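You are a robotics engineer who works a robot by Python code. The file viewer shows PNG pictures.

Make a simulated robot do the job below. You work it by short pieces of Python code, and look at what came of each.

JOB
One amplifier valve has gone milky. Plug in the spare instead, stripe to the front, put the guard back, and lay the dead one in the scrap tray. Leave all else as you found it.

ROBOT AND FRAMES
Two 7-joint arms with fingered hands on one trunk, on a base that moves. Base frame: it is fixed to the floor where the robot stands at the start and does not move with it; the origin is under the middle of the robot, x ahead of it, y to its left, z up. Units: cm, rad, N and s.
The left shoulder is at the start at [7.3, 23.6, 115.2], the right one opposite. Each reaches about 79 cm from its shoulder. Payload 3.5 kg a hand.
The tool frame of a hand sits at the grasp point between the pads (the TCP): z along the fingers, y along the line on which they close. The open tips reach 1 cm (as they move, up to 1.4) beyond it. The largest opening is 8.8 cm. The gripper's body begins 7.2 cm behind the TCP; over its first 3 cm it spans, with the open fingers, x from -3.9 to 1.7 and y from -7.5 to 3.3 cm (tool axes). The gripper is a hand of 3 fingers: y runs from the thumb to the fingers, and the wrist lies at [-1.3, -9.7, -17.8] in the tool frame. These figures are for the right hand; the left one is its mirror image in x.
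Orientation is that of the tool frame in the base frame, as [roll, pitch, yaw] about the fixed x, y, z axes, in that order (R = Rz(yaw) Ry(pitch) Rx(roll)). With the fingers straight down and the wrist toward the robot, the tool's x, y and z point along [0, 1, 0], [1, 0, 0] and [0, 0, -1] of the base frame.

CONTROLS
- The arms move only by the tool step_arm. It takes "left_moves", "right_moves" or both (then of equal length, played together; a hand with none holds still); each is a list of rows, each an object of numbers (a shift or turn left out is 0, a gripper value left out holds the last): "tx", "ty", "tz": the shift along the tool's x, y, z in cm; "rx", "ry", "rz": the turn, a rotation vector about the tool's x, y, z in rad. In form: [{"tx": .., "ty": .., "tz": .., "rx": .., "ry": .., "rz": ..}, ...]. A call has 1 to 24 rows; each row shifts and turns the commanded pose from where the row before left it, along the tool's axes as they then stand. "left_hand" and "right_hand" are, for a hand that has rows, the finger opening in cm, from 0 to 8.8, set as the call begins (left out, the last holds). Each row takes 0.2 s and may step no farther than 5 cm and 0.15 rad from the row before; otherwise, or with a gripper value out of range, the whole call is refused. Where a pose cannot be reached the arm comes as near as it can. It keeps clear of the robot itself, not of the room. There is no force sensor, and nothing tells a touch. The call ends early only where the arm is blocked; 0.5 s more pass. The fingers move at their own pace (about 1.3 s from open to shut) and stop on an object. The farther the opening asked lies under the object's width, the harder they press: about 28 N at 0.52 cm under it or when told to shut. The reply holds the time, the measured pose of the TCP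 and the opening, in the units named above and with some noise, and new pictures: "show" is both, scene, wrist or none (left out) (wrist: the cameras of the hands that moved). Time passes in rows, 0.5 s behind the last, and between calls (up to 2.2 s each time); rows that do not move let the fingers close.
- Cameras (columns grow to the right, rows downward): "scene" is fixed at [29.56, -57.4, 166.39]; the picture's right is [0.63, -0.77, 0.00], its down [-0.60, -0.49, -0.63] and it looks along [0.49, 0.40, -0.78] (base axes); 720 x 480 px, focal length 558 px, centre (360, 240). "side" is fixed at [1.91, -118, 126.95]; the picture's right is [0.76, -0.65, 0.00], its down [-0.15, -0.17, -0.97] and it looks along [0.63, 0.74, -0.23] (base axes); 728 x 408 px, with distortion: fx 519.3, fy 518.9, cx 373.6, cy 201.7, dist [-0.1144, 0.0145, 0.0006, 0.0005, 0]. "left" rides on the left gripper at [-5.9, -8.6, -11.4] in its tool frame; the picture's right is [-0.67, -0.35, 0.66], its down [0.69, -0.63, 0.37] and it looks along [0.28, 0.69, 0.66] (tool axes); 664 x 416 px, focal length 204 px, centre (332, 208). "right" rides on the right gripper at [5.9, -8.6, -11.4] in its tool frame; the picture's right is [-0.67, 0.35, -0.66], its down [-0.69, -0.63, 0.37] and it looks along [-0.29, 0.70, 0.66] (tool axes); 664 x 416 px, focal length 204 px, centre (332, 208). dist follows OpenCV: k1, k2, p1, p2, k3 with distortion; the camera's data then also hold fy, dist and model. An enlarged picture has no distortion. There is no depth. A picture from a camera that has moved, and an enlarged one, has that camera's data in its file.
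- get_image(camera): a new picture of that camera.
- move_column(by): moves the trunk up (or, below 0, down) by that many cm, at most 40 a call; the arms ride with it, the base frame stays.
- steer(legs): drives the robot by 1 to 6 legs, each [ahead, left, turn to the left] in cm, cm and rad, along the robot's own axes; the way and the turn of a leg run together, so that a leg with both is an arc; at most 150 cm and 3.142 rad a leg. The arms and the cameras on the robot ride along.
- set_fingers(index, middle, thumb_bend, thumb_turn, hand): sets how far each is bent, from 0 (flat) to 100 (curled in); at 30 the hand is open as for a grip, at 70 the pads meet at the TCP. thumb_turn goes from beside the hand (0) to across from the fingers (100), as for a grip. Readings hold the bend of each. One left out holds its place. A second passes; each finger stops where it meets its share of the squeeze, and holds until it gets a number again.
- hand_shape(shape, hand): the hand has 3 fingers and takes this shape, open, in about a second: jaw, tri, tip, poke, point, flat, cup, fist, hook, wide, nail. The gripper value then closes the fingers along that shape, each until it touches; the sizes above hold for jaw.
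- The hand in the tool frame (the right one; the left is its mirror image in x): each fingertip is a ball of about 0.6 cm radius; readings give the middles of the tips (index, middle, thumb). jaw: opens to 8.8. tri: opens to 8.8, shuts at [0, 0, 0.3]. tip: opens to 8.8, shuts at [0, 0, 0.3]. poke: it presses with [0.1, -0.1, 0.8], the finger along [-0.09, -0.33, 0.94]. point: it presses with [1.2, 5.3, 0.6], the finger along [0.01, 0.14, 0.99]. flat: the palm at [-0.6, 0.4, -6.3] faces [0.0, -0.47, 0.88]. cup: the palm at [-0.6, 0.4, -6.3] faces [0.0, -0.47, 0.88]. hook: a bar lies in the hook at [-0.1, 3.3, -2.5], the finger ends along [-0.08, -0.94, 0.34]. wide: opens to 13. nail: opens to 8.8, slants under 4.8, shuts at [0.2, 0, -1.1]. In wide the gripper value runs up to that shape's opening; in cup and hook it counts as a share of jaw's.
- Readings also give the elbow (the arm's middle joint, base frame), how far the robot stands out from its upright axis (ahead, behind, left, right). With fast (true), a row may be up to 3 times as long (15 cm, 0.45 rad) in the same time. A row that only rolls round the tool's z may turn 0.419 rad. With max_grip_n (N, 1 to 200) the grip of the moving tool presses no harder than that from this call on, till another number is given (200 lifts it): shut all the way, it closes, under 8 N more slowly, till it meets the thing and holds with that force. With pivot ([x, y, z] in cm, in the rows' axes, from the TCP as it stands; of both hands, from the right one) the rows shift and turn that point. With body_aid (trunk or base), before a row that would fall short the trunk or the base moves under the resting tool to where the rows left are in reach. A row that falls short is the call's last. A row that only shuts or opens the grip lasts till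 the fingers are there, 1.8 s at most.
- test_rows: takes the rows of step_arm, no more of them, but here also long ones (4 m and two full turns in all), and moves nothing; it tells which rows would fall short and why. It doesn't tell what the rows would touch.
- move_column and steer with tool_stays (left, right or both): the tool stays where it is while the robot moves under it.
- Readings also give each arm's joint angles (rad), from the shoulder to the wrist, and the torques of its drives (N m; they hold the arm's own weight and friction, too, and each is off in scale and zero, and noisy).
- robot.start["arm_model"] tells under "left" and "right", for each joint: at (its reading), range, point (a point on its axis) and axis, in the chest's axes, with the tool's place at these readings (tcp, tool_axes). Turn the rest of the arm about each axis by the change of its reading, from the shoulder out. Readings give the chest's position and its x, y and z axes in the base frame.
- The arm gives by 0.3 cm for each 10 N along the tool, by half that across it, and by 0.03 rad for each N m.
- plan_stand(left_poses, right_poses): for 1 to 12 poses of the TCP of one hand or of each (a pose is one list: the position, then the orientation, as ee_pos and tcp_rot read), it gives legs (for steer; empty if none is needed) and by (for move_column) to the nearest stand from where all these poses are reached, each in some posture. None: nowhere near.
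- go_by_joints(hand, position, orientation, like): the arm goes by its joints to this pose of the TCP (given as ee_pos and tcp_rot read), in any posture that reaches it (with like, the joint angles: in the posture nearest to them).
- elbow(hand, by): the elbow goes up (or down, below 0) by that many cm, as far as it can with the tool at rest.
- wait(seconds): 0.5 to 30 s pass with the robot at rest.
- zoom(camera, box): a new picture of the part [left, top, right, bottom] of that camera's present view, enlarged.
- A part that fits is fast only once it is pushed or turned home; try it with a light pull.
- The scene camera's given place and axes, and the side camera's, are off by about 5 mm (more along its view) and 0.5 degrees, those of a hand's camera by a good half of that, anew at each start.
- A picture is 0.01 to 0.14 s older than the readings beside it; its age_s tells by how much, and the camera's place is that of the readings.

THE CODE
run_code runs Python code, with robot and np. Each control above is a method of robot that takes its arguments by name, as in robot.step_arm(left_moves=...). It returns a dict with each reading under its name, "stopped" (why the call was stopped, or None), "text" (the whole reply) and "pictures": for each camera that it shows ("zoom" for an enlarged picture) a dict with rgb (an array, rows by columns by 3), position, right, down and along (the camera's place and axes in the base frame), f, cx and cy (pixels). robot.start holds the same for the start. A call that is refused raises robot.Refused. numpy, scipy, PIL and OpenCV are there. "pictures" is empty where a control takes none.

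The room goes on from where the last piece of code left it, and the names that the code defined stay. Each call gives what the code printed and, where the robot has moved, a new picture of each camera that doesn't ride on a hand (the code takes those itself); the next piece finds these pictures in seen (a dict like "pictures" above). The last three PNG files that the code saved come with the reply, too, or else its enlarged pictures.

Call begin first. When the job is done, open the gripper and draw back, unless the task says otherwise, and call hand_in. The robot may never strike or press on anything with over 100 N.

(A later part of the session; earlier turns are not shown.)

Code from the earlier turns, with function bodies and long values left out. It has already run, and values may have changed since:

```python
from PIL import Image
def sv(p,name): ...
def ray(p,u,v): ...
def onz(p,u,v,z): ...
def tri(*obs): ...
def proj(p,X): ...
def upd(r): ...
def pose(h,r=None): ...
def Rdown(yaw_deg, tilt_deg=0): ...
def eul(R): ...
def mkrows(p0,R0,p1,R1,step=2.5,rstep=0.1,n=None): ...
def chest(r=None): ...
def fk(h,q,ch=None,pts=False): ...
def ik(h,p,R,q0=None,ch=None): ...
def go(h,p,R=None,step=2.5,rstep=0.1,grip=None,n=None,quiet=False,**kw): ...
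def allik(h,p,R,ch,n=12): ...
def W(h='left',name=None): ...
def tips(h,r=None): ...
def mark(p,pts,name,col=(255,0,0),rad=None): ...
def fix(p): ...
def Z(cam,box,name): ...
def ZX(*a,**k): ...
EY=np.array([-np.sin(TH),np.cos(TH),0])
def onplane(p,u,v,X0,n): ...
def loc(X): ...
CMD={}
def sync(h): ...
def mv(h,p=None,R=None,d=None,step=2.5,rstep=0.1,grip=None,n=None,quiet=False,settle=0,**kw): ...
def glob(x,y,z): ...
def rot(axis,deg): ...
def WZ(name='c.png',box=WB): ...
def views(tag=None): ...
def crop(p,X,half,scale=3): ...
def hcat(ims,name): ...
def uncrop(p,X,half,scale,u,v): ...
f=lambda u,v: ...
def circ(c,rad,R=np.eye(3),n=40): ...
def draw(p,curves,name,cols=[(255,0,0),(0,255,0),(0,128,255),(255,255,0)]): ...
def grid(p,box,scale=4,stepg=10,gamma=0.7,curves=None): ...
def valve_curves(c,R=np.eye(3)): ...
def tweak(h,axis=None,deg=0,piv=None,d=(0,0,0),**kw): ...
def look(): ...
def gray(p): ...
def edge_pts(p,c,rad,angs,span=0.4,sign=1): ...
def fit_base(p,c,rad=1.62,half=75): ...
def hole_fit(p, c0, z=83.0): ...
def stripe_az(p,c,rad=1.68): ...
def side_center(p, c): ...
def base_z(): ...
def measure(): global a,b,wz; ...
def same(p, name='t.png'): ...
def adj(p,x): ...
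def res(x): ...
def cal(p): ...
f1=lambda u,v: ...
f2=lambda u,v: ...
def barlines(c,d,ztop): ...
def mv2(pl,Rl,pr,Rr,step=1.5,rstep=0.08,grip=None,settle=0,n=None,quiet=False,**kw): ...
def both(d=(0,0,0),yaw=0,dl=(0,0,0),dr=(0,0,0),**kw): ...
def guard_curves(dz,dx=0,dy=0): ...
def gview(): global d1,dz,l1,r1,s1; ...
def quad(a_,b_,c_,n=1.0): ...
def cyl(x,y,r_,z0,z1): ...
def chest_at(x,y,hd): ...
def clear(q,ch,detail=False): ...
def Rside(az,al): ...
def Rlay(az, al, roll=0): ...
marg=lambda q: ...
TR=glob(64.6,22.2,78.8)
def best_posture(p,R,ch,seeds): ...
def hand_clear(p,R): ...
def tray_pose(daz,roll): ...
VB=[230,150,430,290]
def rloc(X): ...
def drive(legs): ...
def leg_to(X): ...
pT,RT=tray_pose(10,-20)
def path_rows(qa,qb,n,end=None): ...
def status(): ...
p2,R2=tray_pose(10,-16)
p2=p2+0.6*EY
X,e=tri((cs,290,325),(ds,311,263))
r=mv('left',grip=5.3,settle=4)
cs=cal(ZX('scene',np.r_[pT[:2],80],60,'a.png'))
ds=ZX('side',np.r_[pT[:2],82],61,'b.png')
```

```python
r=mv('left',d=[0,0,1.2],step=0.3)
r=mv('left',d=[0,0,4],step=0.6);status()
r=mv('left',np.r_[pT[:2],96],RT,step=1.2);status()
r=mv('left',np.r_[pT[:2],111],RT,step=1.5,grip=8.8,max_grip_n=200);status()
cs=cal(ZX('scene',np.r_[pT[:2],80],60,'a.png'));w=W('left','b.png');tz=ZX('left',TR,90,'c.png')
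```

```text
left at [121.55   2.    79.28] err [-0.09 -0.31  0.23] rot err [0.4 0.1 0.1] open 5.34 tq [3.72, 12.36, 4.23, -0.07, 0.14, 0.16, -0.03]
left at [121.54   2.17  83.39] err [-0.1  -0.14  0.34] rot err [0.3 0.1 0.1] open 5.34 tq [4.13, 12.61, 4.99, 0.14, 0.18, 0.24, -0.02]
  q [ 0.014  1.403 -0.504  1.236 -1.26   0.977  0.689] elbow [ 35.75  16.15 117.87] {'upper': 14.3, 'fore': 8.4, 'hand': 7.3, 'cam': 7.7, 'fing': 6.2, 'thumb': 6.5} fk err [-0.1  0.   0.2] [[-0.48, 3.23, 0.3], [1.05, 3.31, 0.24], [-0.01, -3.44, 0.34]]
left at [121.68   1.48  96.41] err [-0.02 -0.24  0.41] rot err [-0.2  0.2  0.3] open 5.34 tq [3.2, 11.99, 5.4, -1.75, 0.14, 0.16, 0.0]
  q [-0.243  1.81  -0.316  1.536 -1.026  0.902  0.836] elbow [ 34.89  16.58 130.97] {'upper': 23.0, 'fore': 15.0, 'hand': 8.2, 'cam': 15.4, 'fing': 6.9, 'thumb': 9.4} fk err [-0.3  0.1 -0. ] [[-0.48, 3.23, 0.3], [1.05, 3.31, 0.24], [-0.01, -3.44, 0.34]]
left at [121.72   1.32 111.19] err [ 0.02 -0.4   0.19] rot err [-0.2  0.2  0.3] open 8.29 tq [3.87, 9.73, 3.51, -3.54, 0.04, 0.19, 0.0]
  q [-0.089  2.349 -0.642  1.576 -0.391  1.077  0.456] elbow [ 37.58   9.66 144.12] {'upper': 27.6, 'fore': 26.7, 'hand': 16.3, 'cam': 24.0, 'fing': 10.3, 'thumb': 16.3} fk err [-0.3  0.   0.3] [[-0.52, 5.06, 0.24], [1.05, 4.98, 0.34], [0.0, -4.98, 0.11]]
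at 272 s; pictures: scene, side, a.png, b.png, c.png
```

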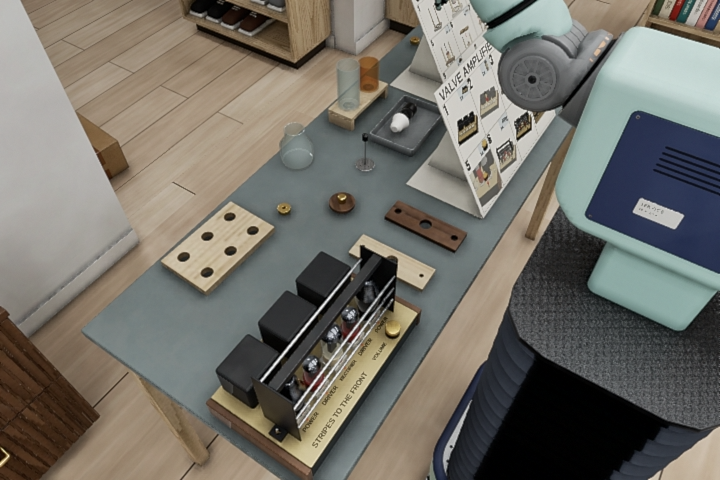

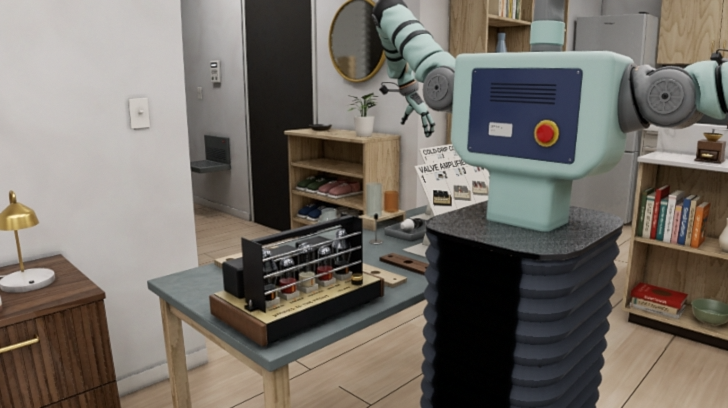

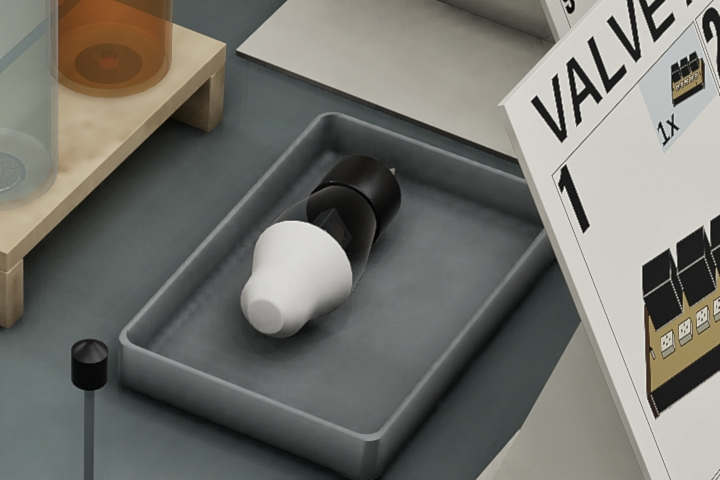

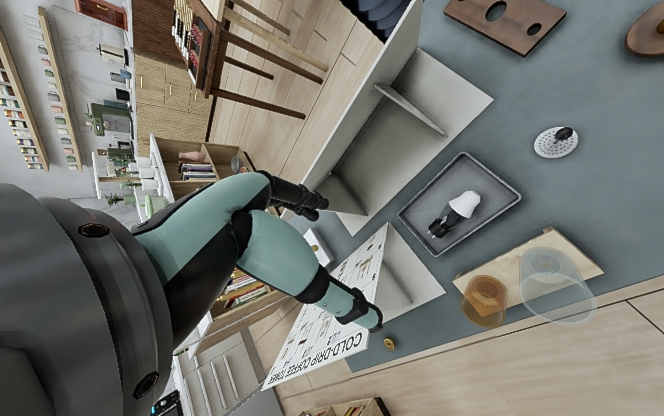

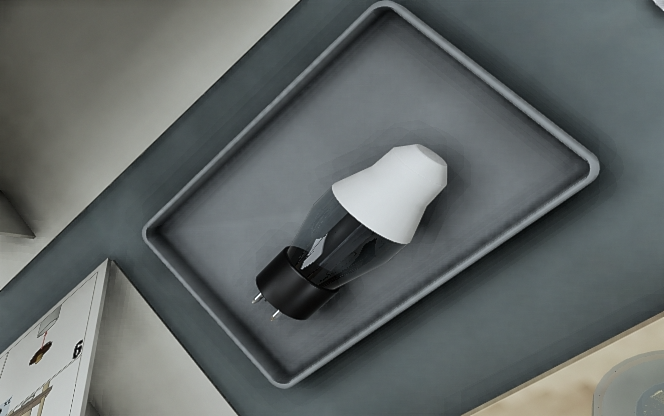

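```python
r=mv('left',d=[0,0,3],step=1.5)
r=drive([leg_to(glob(3,-41,0))])
c1=cal(ZX('scene',np.r_[pT[:2],80],60))
r=upd(robot.wait(seconds=4))
c2=cal(ZX('scene',np.r_[pT[:2],80],60))
hcat([Image.fromarray(c1['rgb'][80:,90:560]),Image.fromarray(c2['rgb'][80:,90:560])],'a.png')
w=W('left','b.png');ff=ZX('left',glob(14.8,0,84),56,'c.png')
```

```text
left at [121.73   1.36 114.34] err [ 0.03 -0.36  0.34] rot err [-0.2  0.2  0.1] open 8.29 tq [4.06, 10.45, 3.07, -4.12, 0.19, 0.15, -0.05]
None [68.27, -67.74, 0.104] local [  3.61 -41.39   0.  ] -0.04123893063943829 [[-0.52, 5.06, 0.24], [1.05, 4.98, 0.34], [0.0, -4.98, 0.11]] 8.29
at 279 s; pictures: scene, side, a.png, b.png, c.png
```

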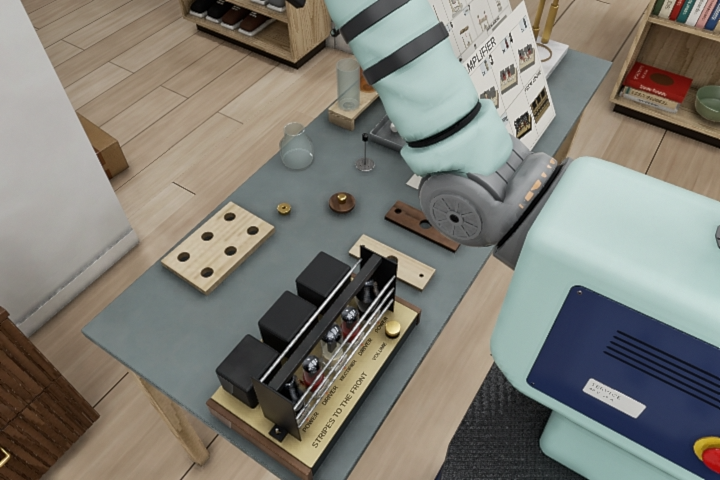

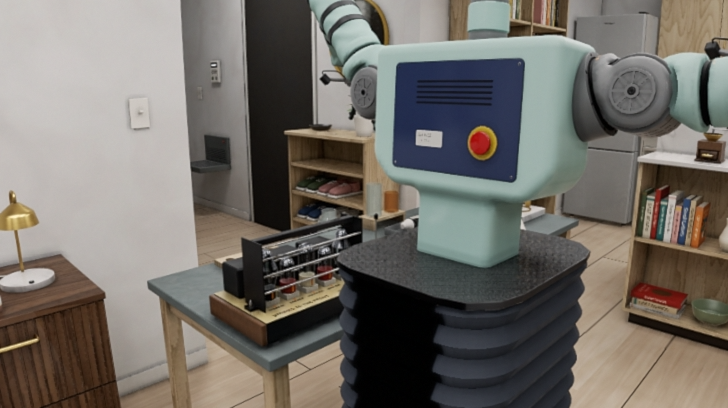

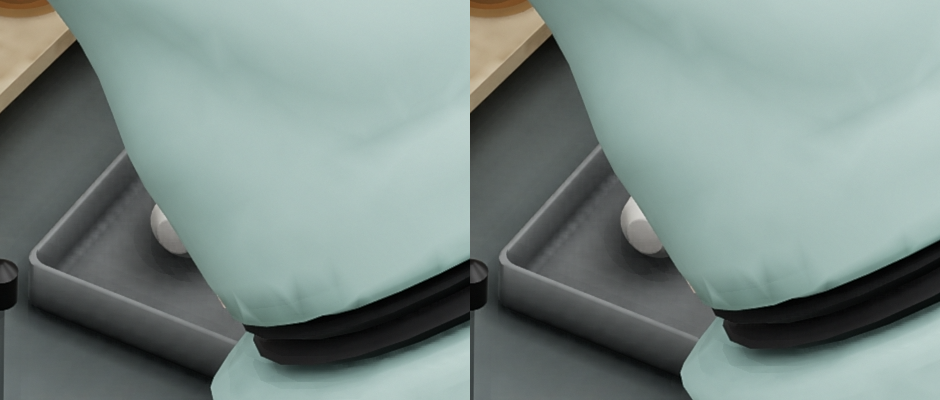

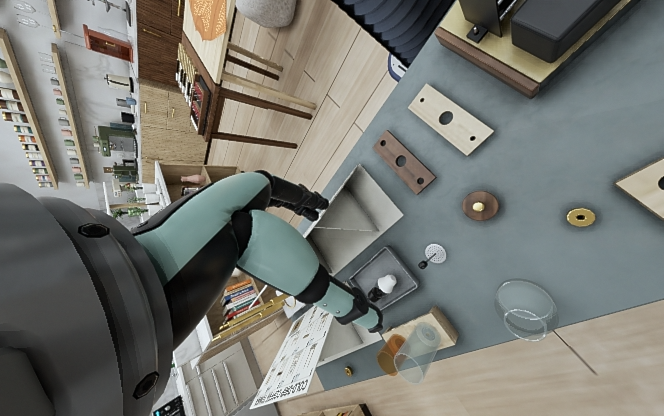

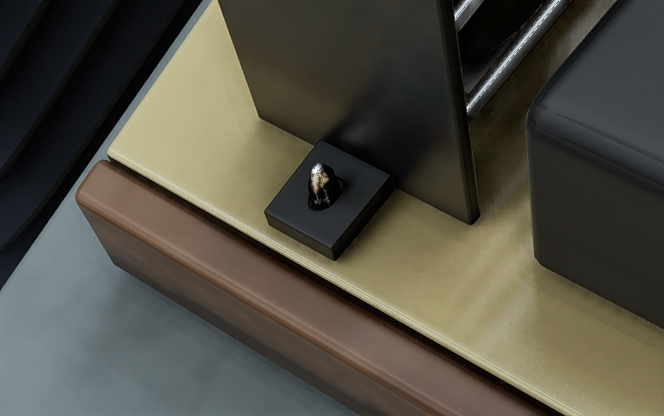

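```python
r=drive([leg_to(glob(3,-62,0))])
r=drive([leg_to(glob(55,-62,0))])
r=upd(robot.wait(seconds=1))
print(loc(pose('left')[0]),r['left_opening'],r['right_opening'])
Sn=robot.get_image(camera='scene')['pictures']['scene']
hcat([Image.fromarray(robot.start['pictures']['scene']['rgb'][:,120:580]),Image.fromarray(Sn['rgb'][:,120:580])],'a.png')
e1=Z('side',[200,210,400,350],'b.png');e2=cal(ZX('scene',np.r_[pT[:2],80],60,'c.png'))
```

```text
None [69.24, -87.98, 0.105] local [  2.46 -61.62   0.  ] 0.016056848873644114 [[-0.52, 5.06, 0.24], [1.05, 4.98, 0.34], [0.0, -4.98, 0.11]] 8.29
None [122.14, -83.32, 0.1] local [ 55.56 -62.52   0.  ] -0.270422048691767 [[-0.52, 5.06, 0.24], [1.05, 4.98, 0.34], [0.0, -4.98, 0.11]] 8.29
[ 88.56  -3.48 114.35] 8.29 3.45
at 286 s; pictures: scene, side, a.png, b.png, c.png
```

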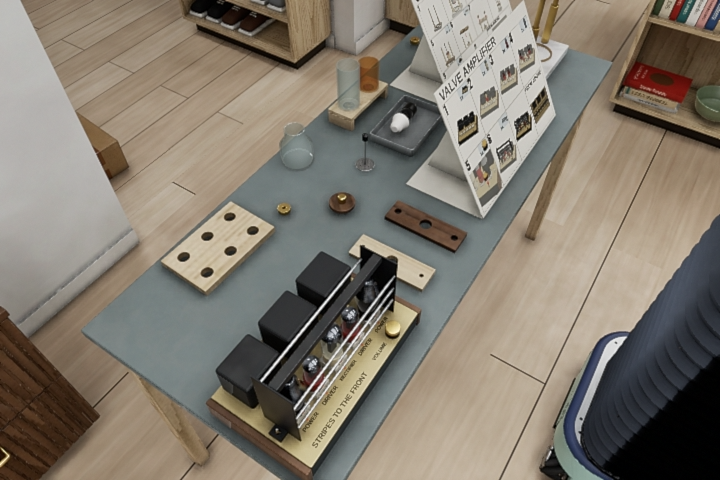

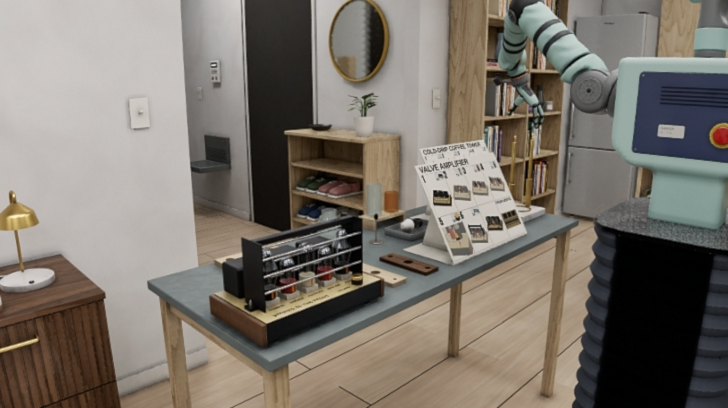

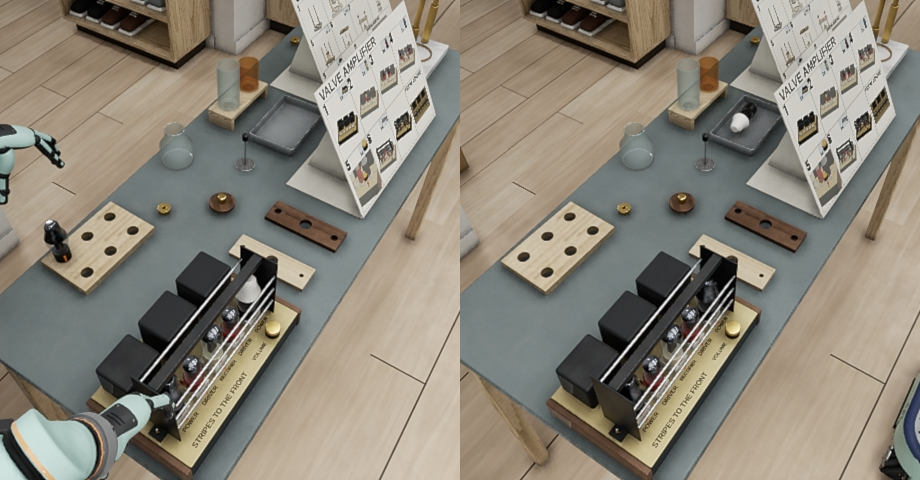

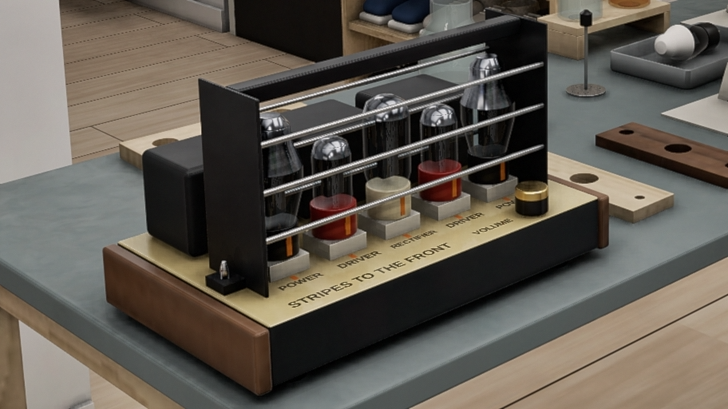

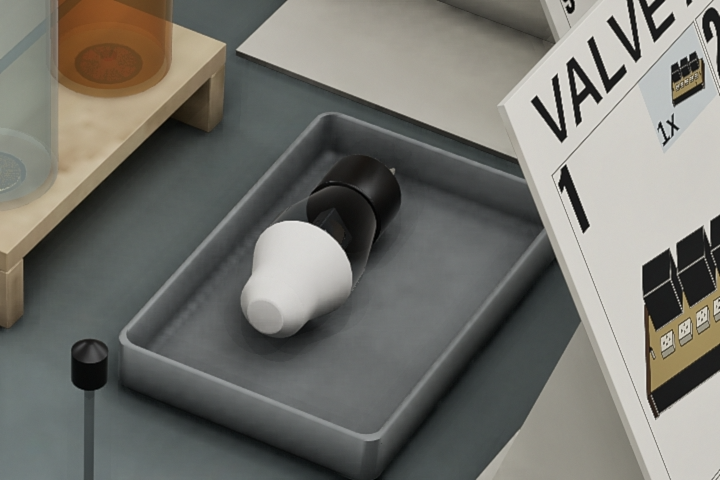

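```python
r=mv('right',grip=8.8,settle=3)
r=drive([[-14,-14,0]])
print(loc(pose('left')[0]),r['left_opening'],r['right_opening'])
a=Z('scene',[200,230,440,480],'a.png')
```

```text
right at [ 161.31 -112.15  119.76] err [-0.16 -0.22  0.03] rot err [ 0.  -0.1 -0. ] open 8.17 tq [6.25, 11.02, 6.08, -2.8, -0.17, 0.18, -0.04]
None [110.01, -98.31, 0.099] local [ 41.93 -76.16   0.  ] -0.3277178282048494 [[-0.52, 5.06, 0.24], [1.05, 4.98, 0.34], [0.0, -4.98, 0.11]] 8.29
[ 75.12 -16.91 114.1 ] 8.29 8.17
at 295 s; pictures: scene, side, a.png
```

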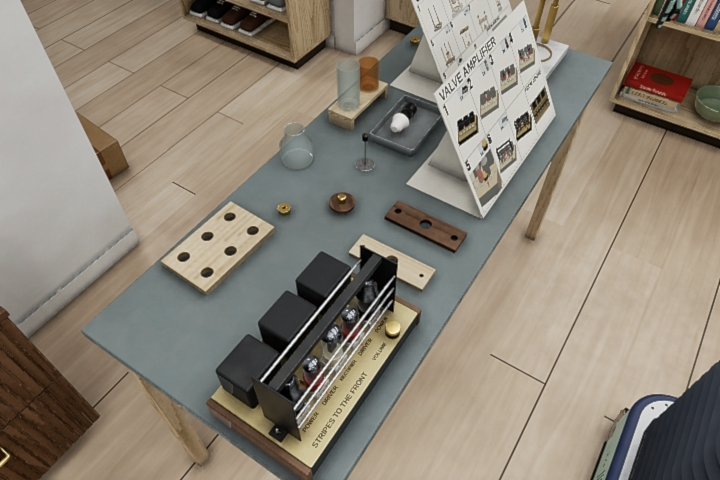

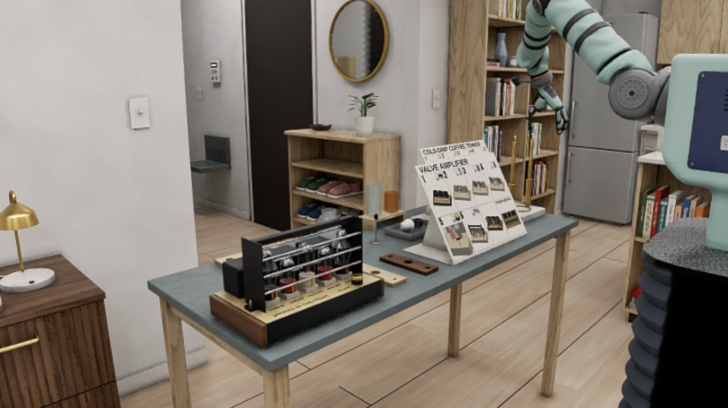

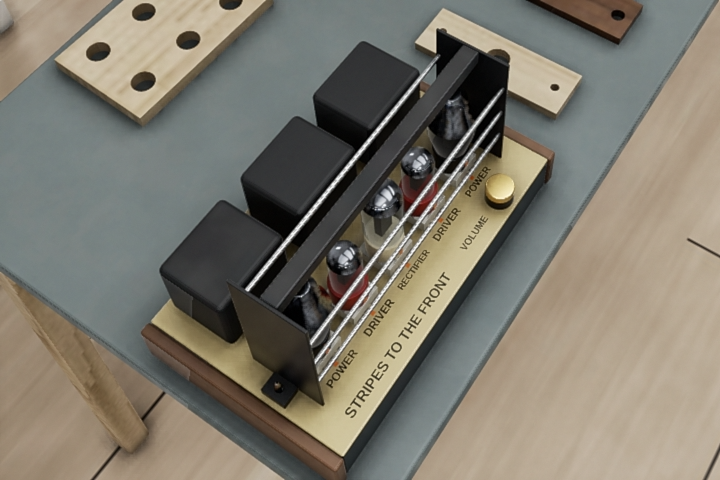

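Request:
hand_in()

```text
Handed in.
```

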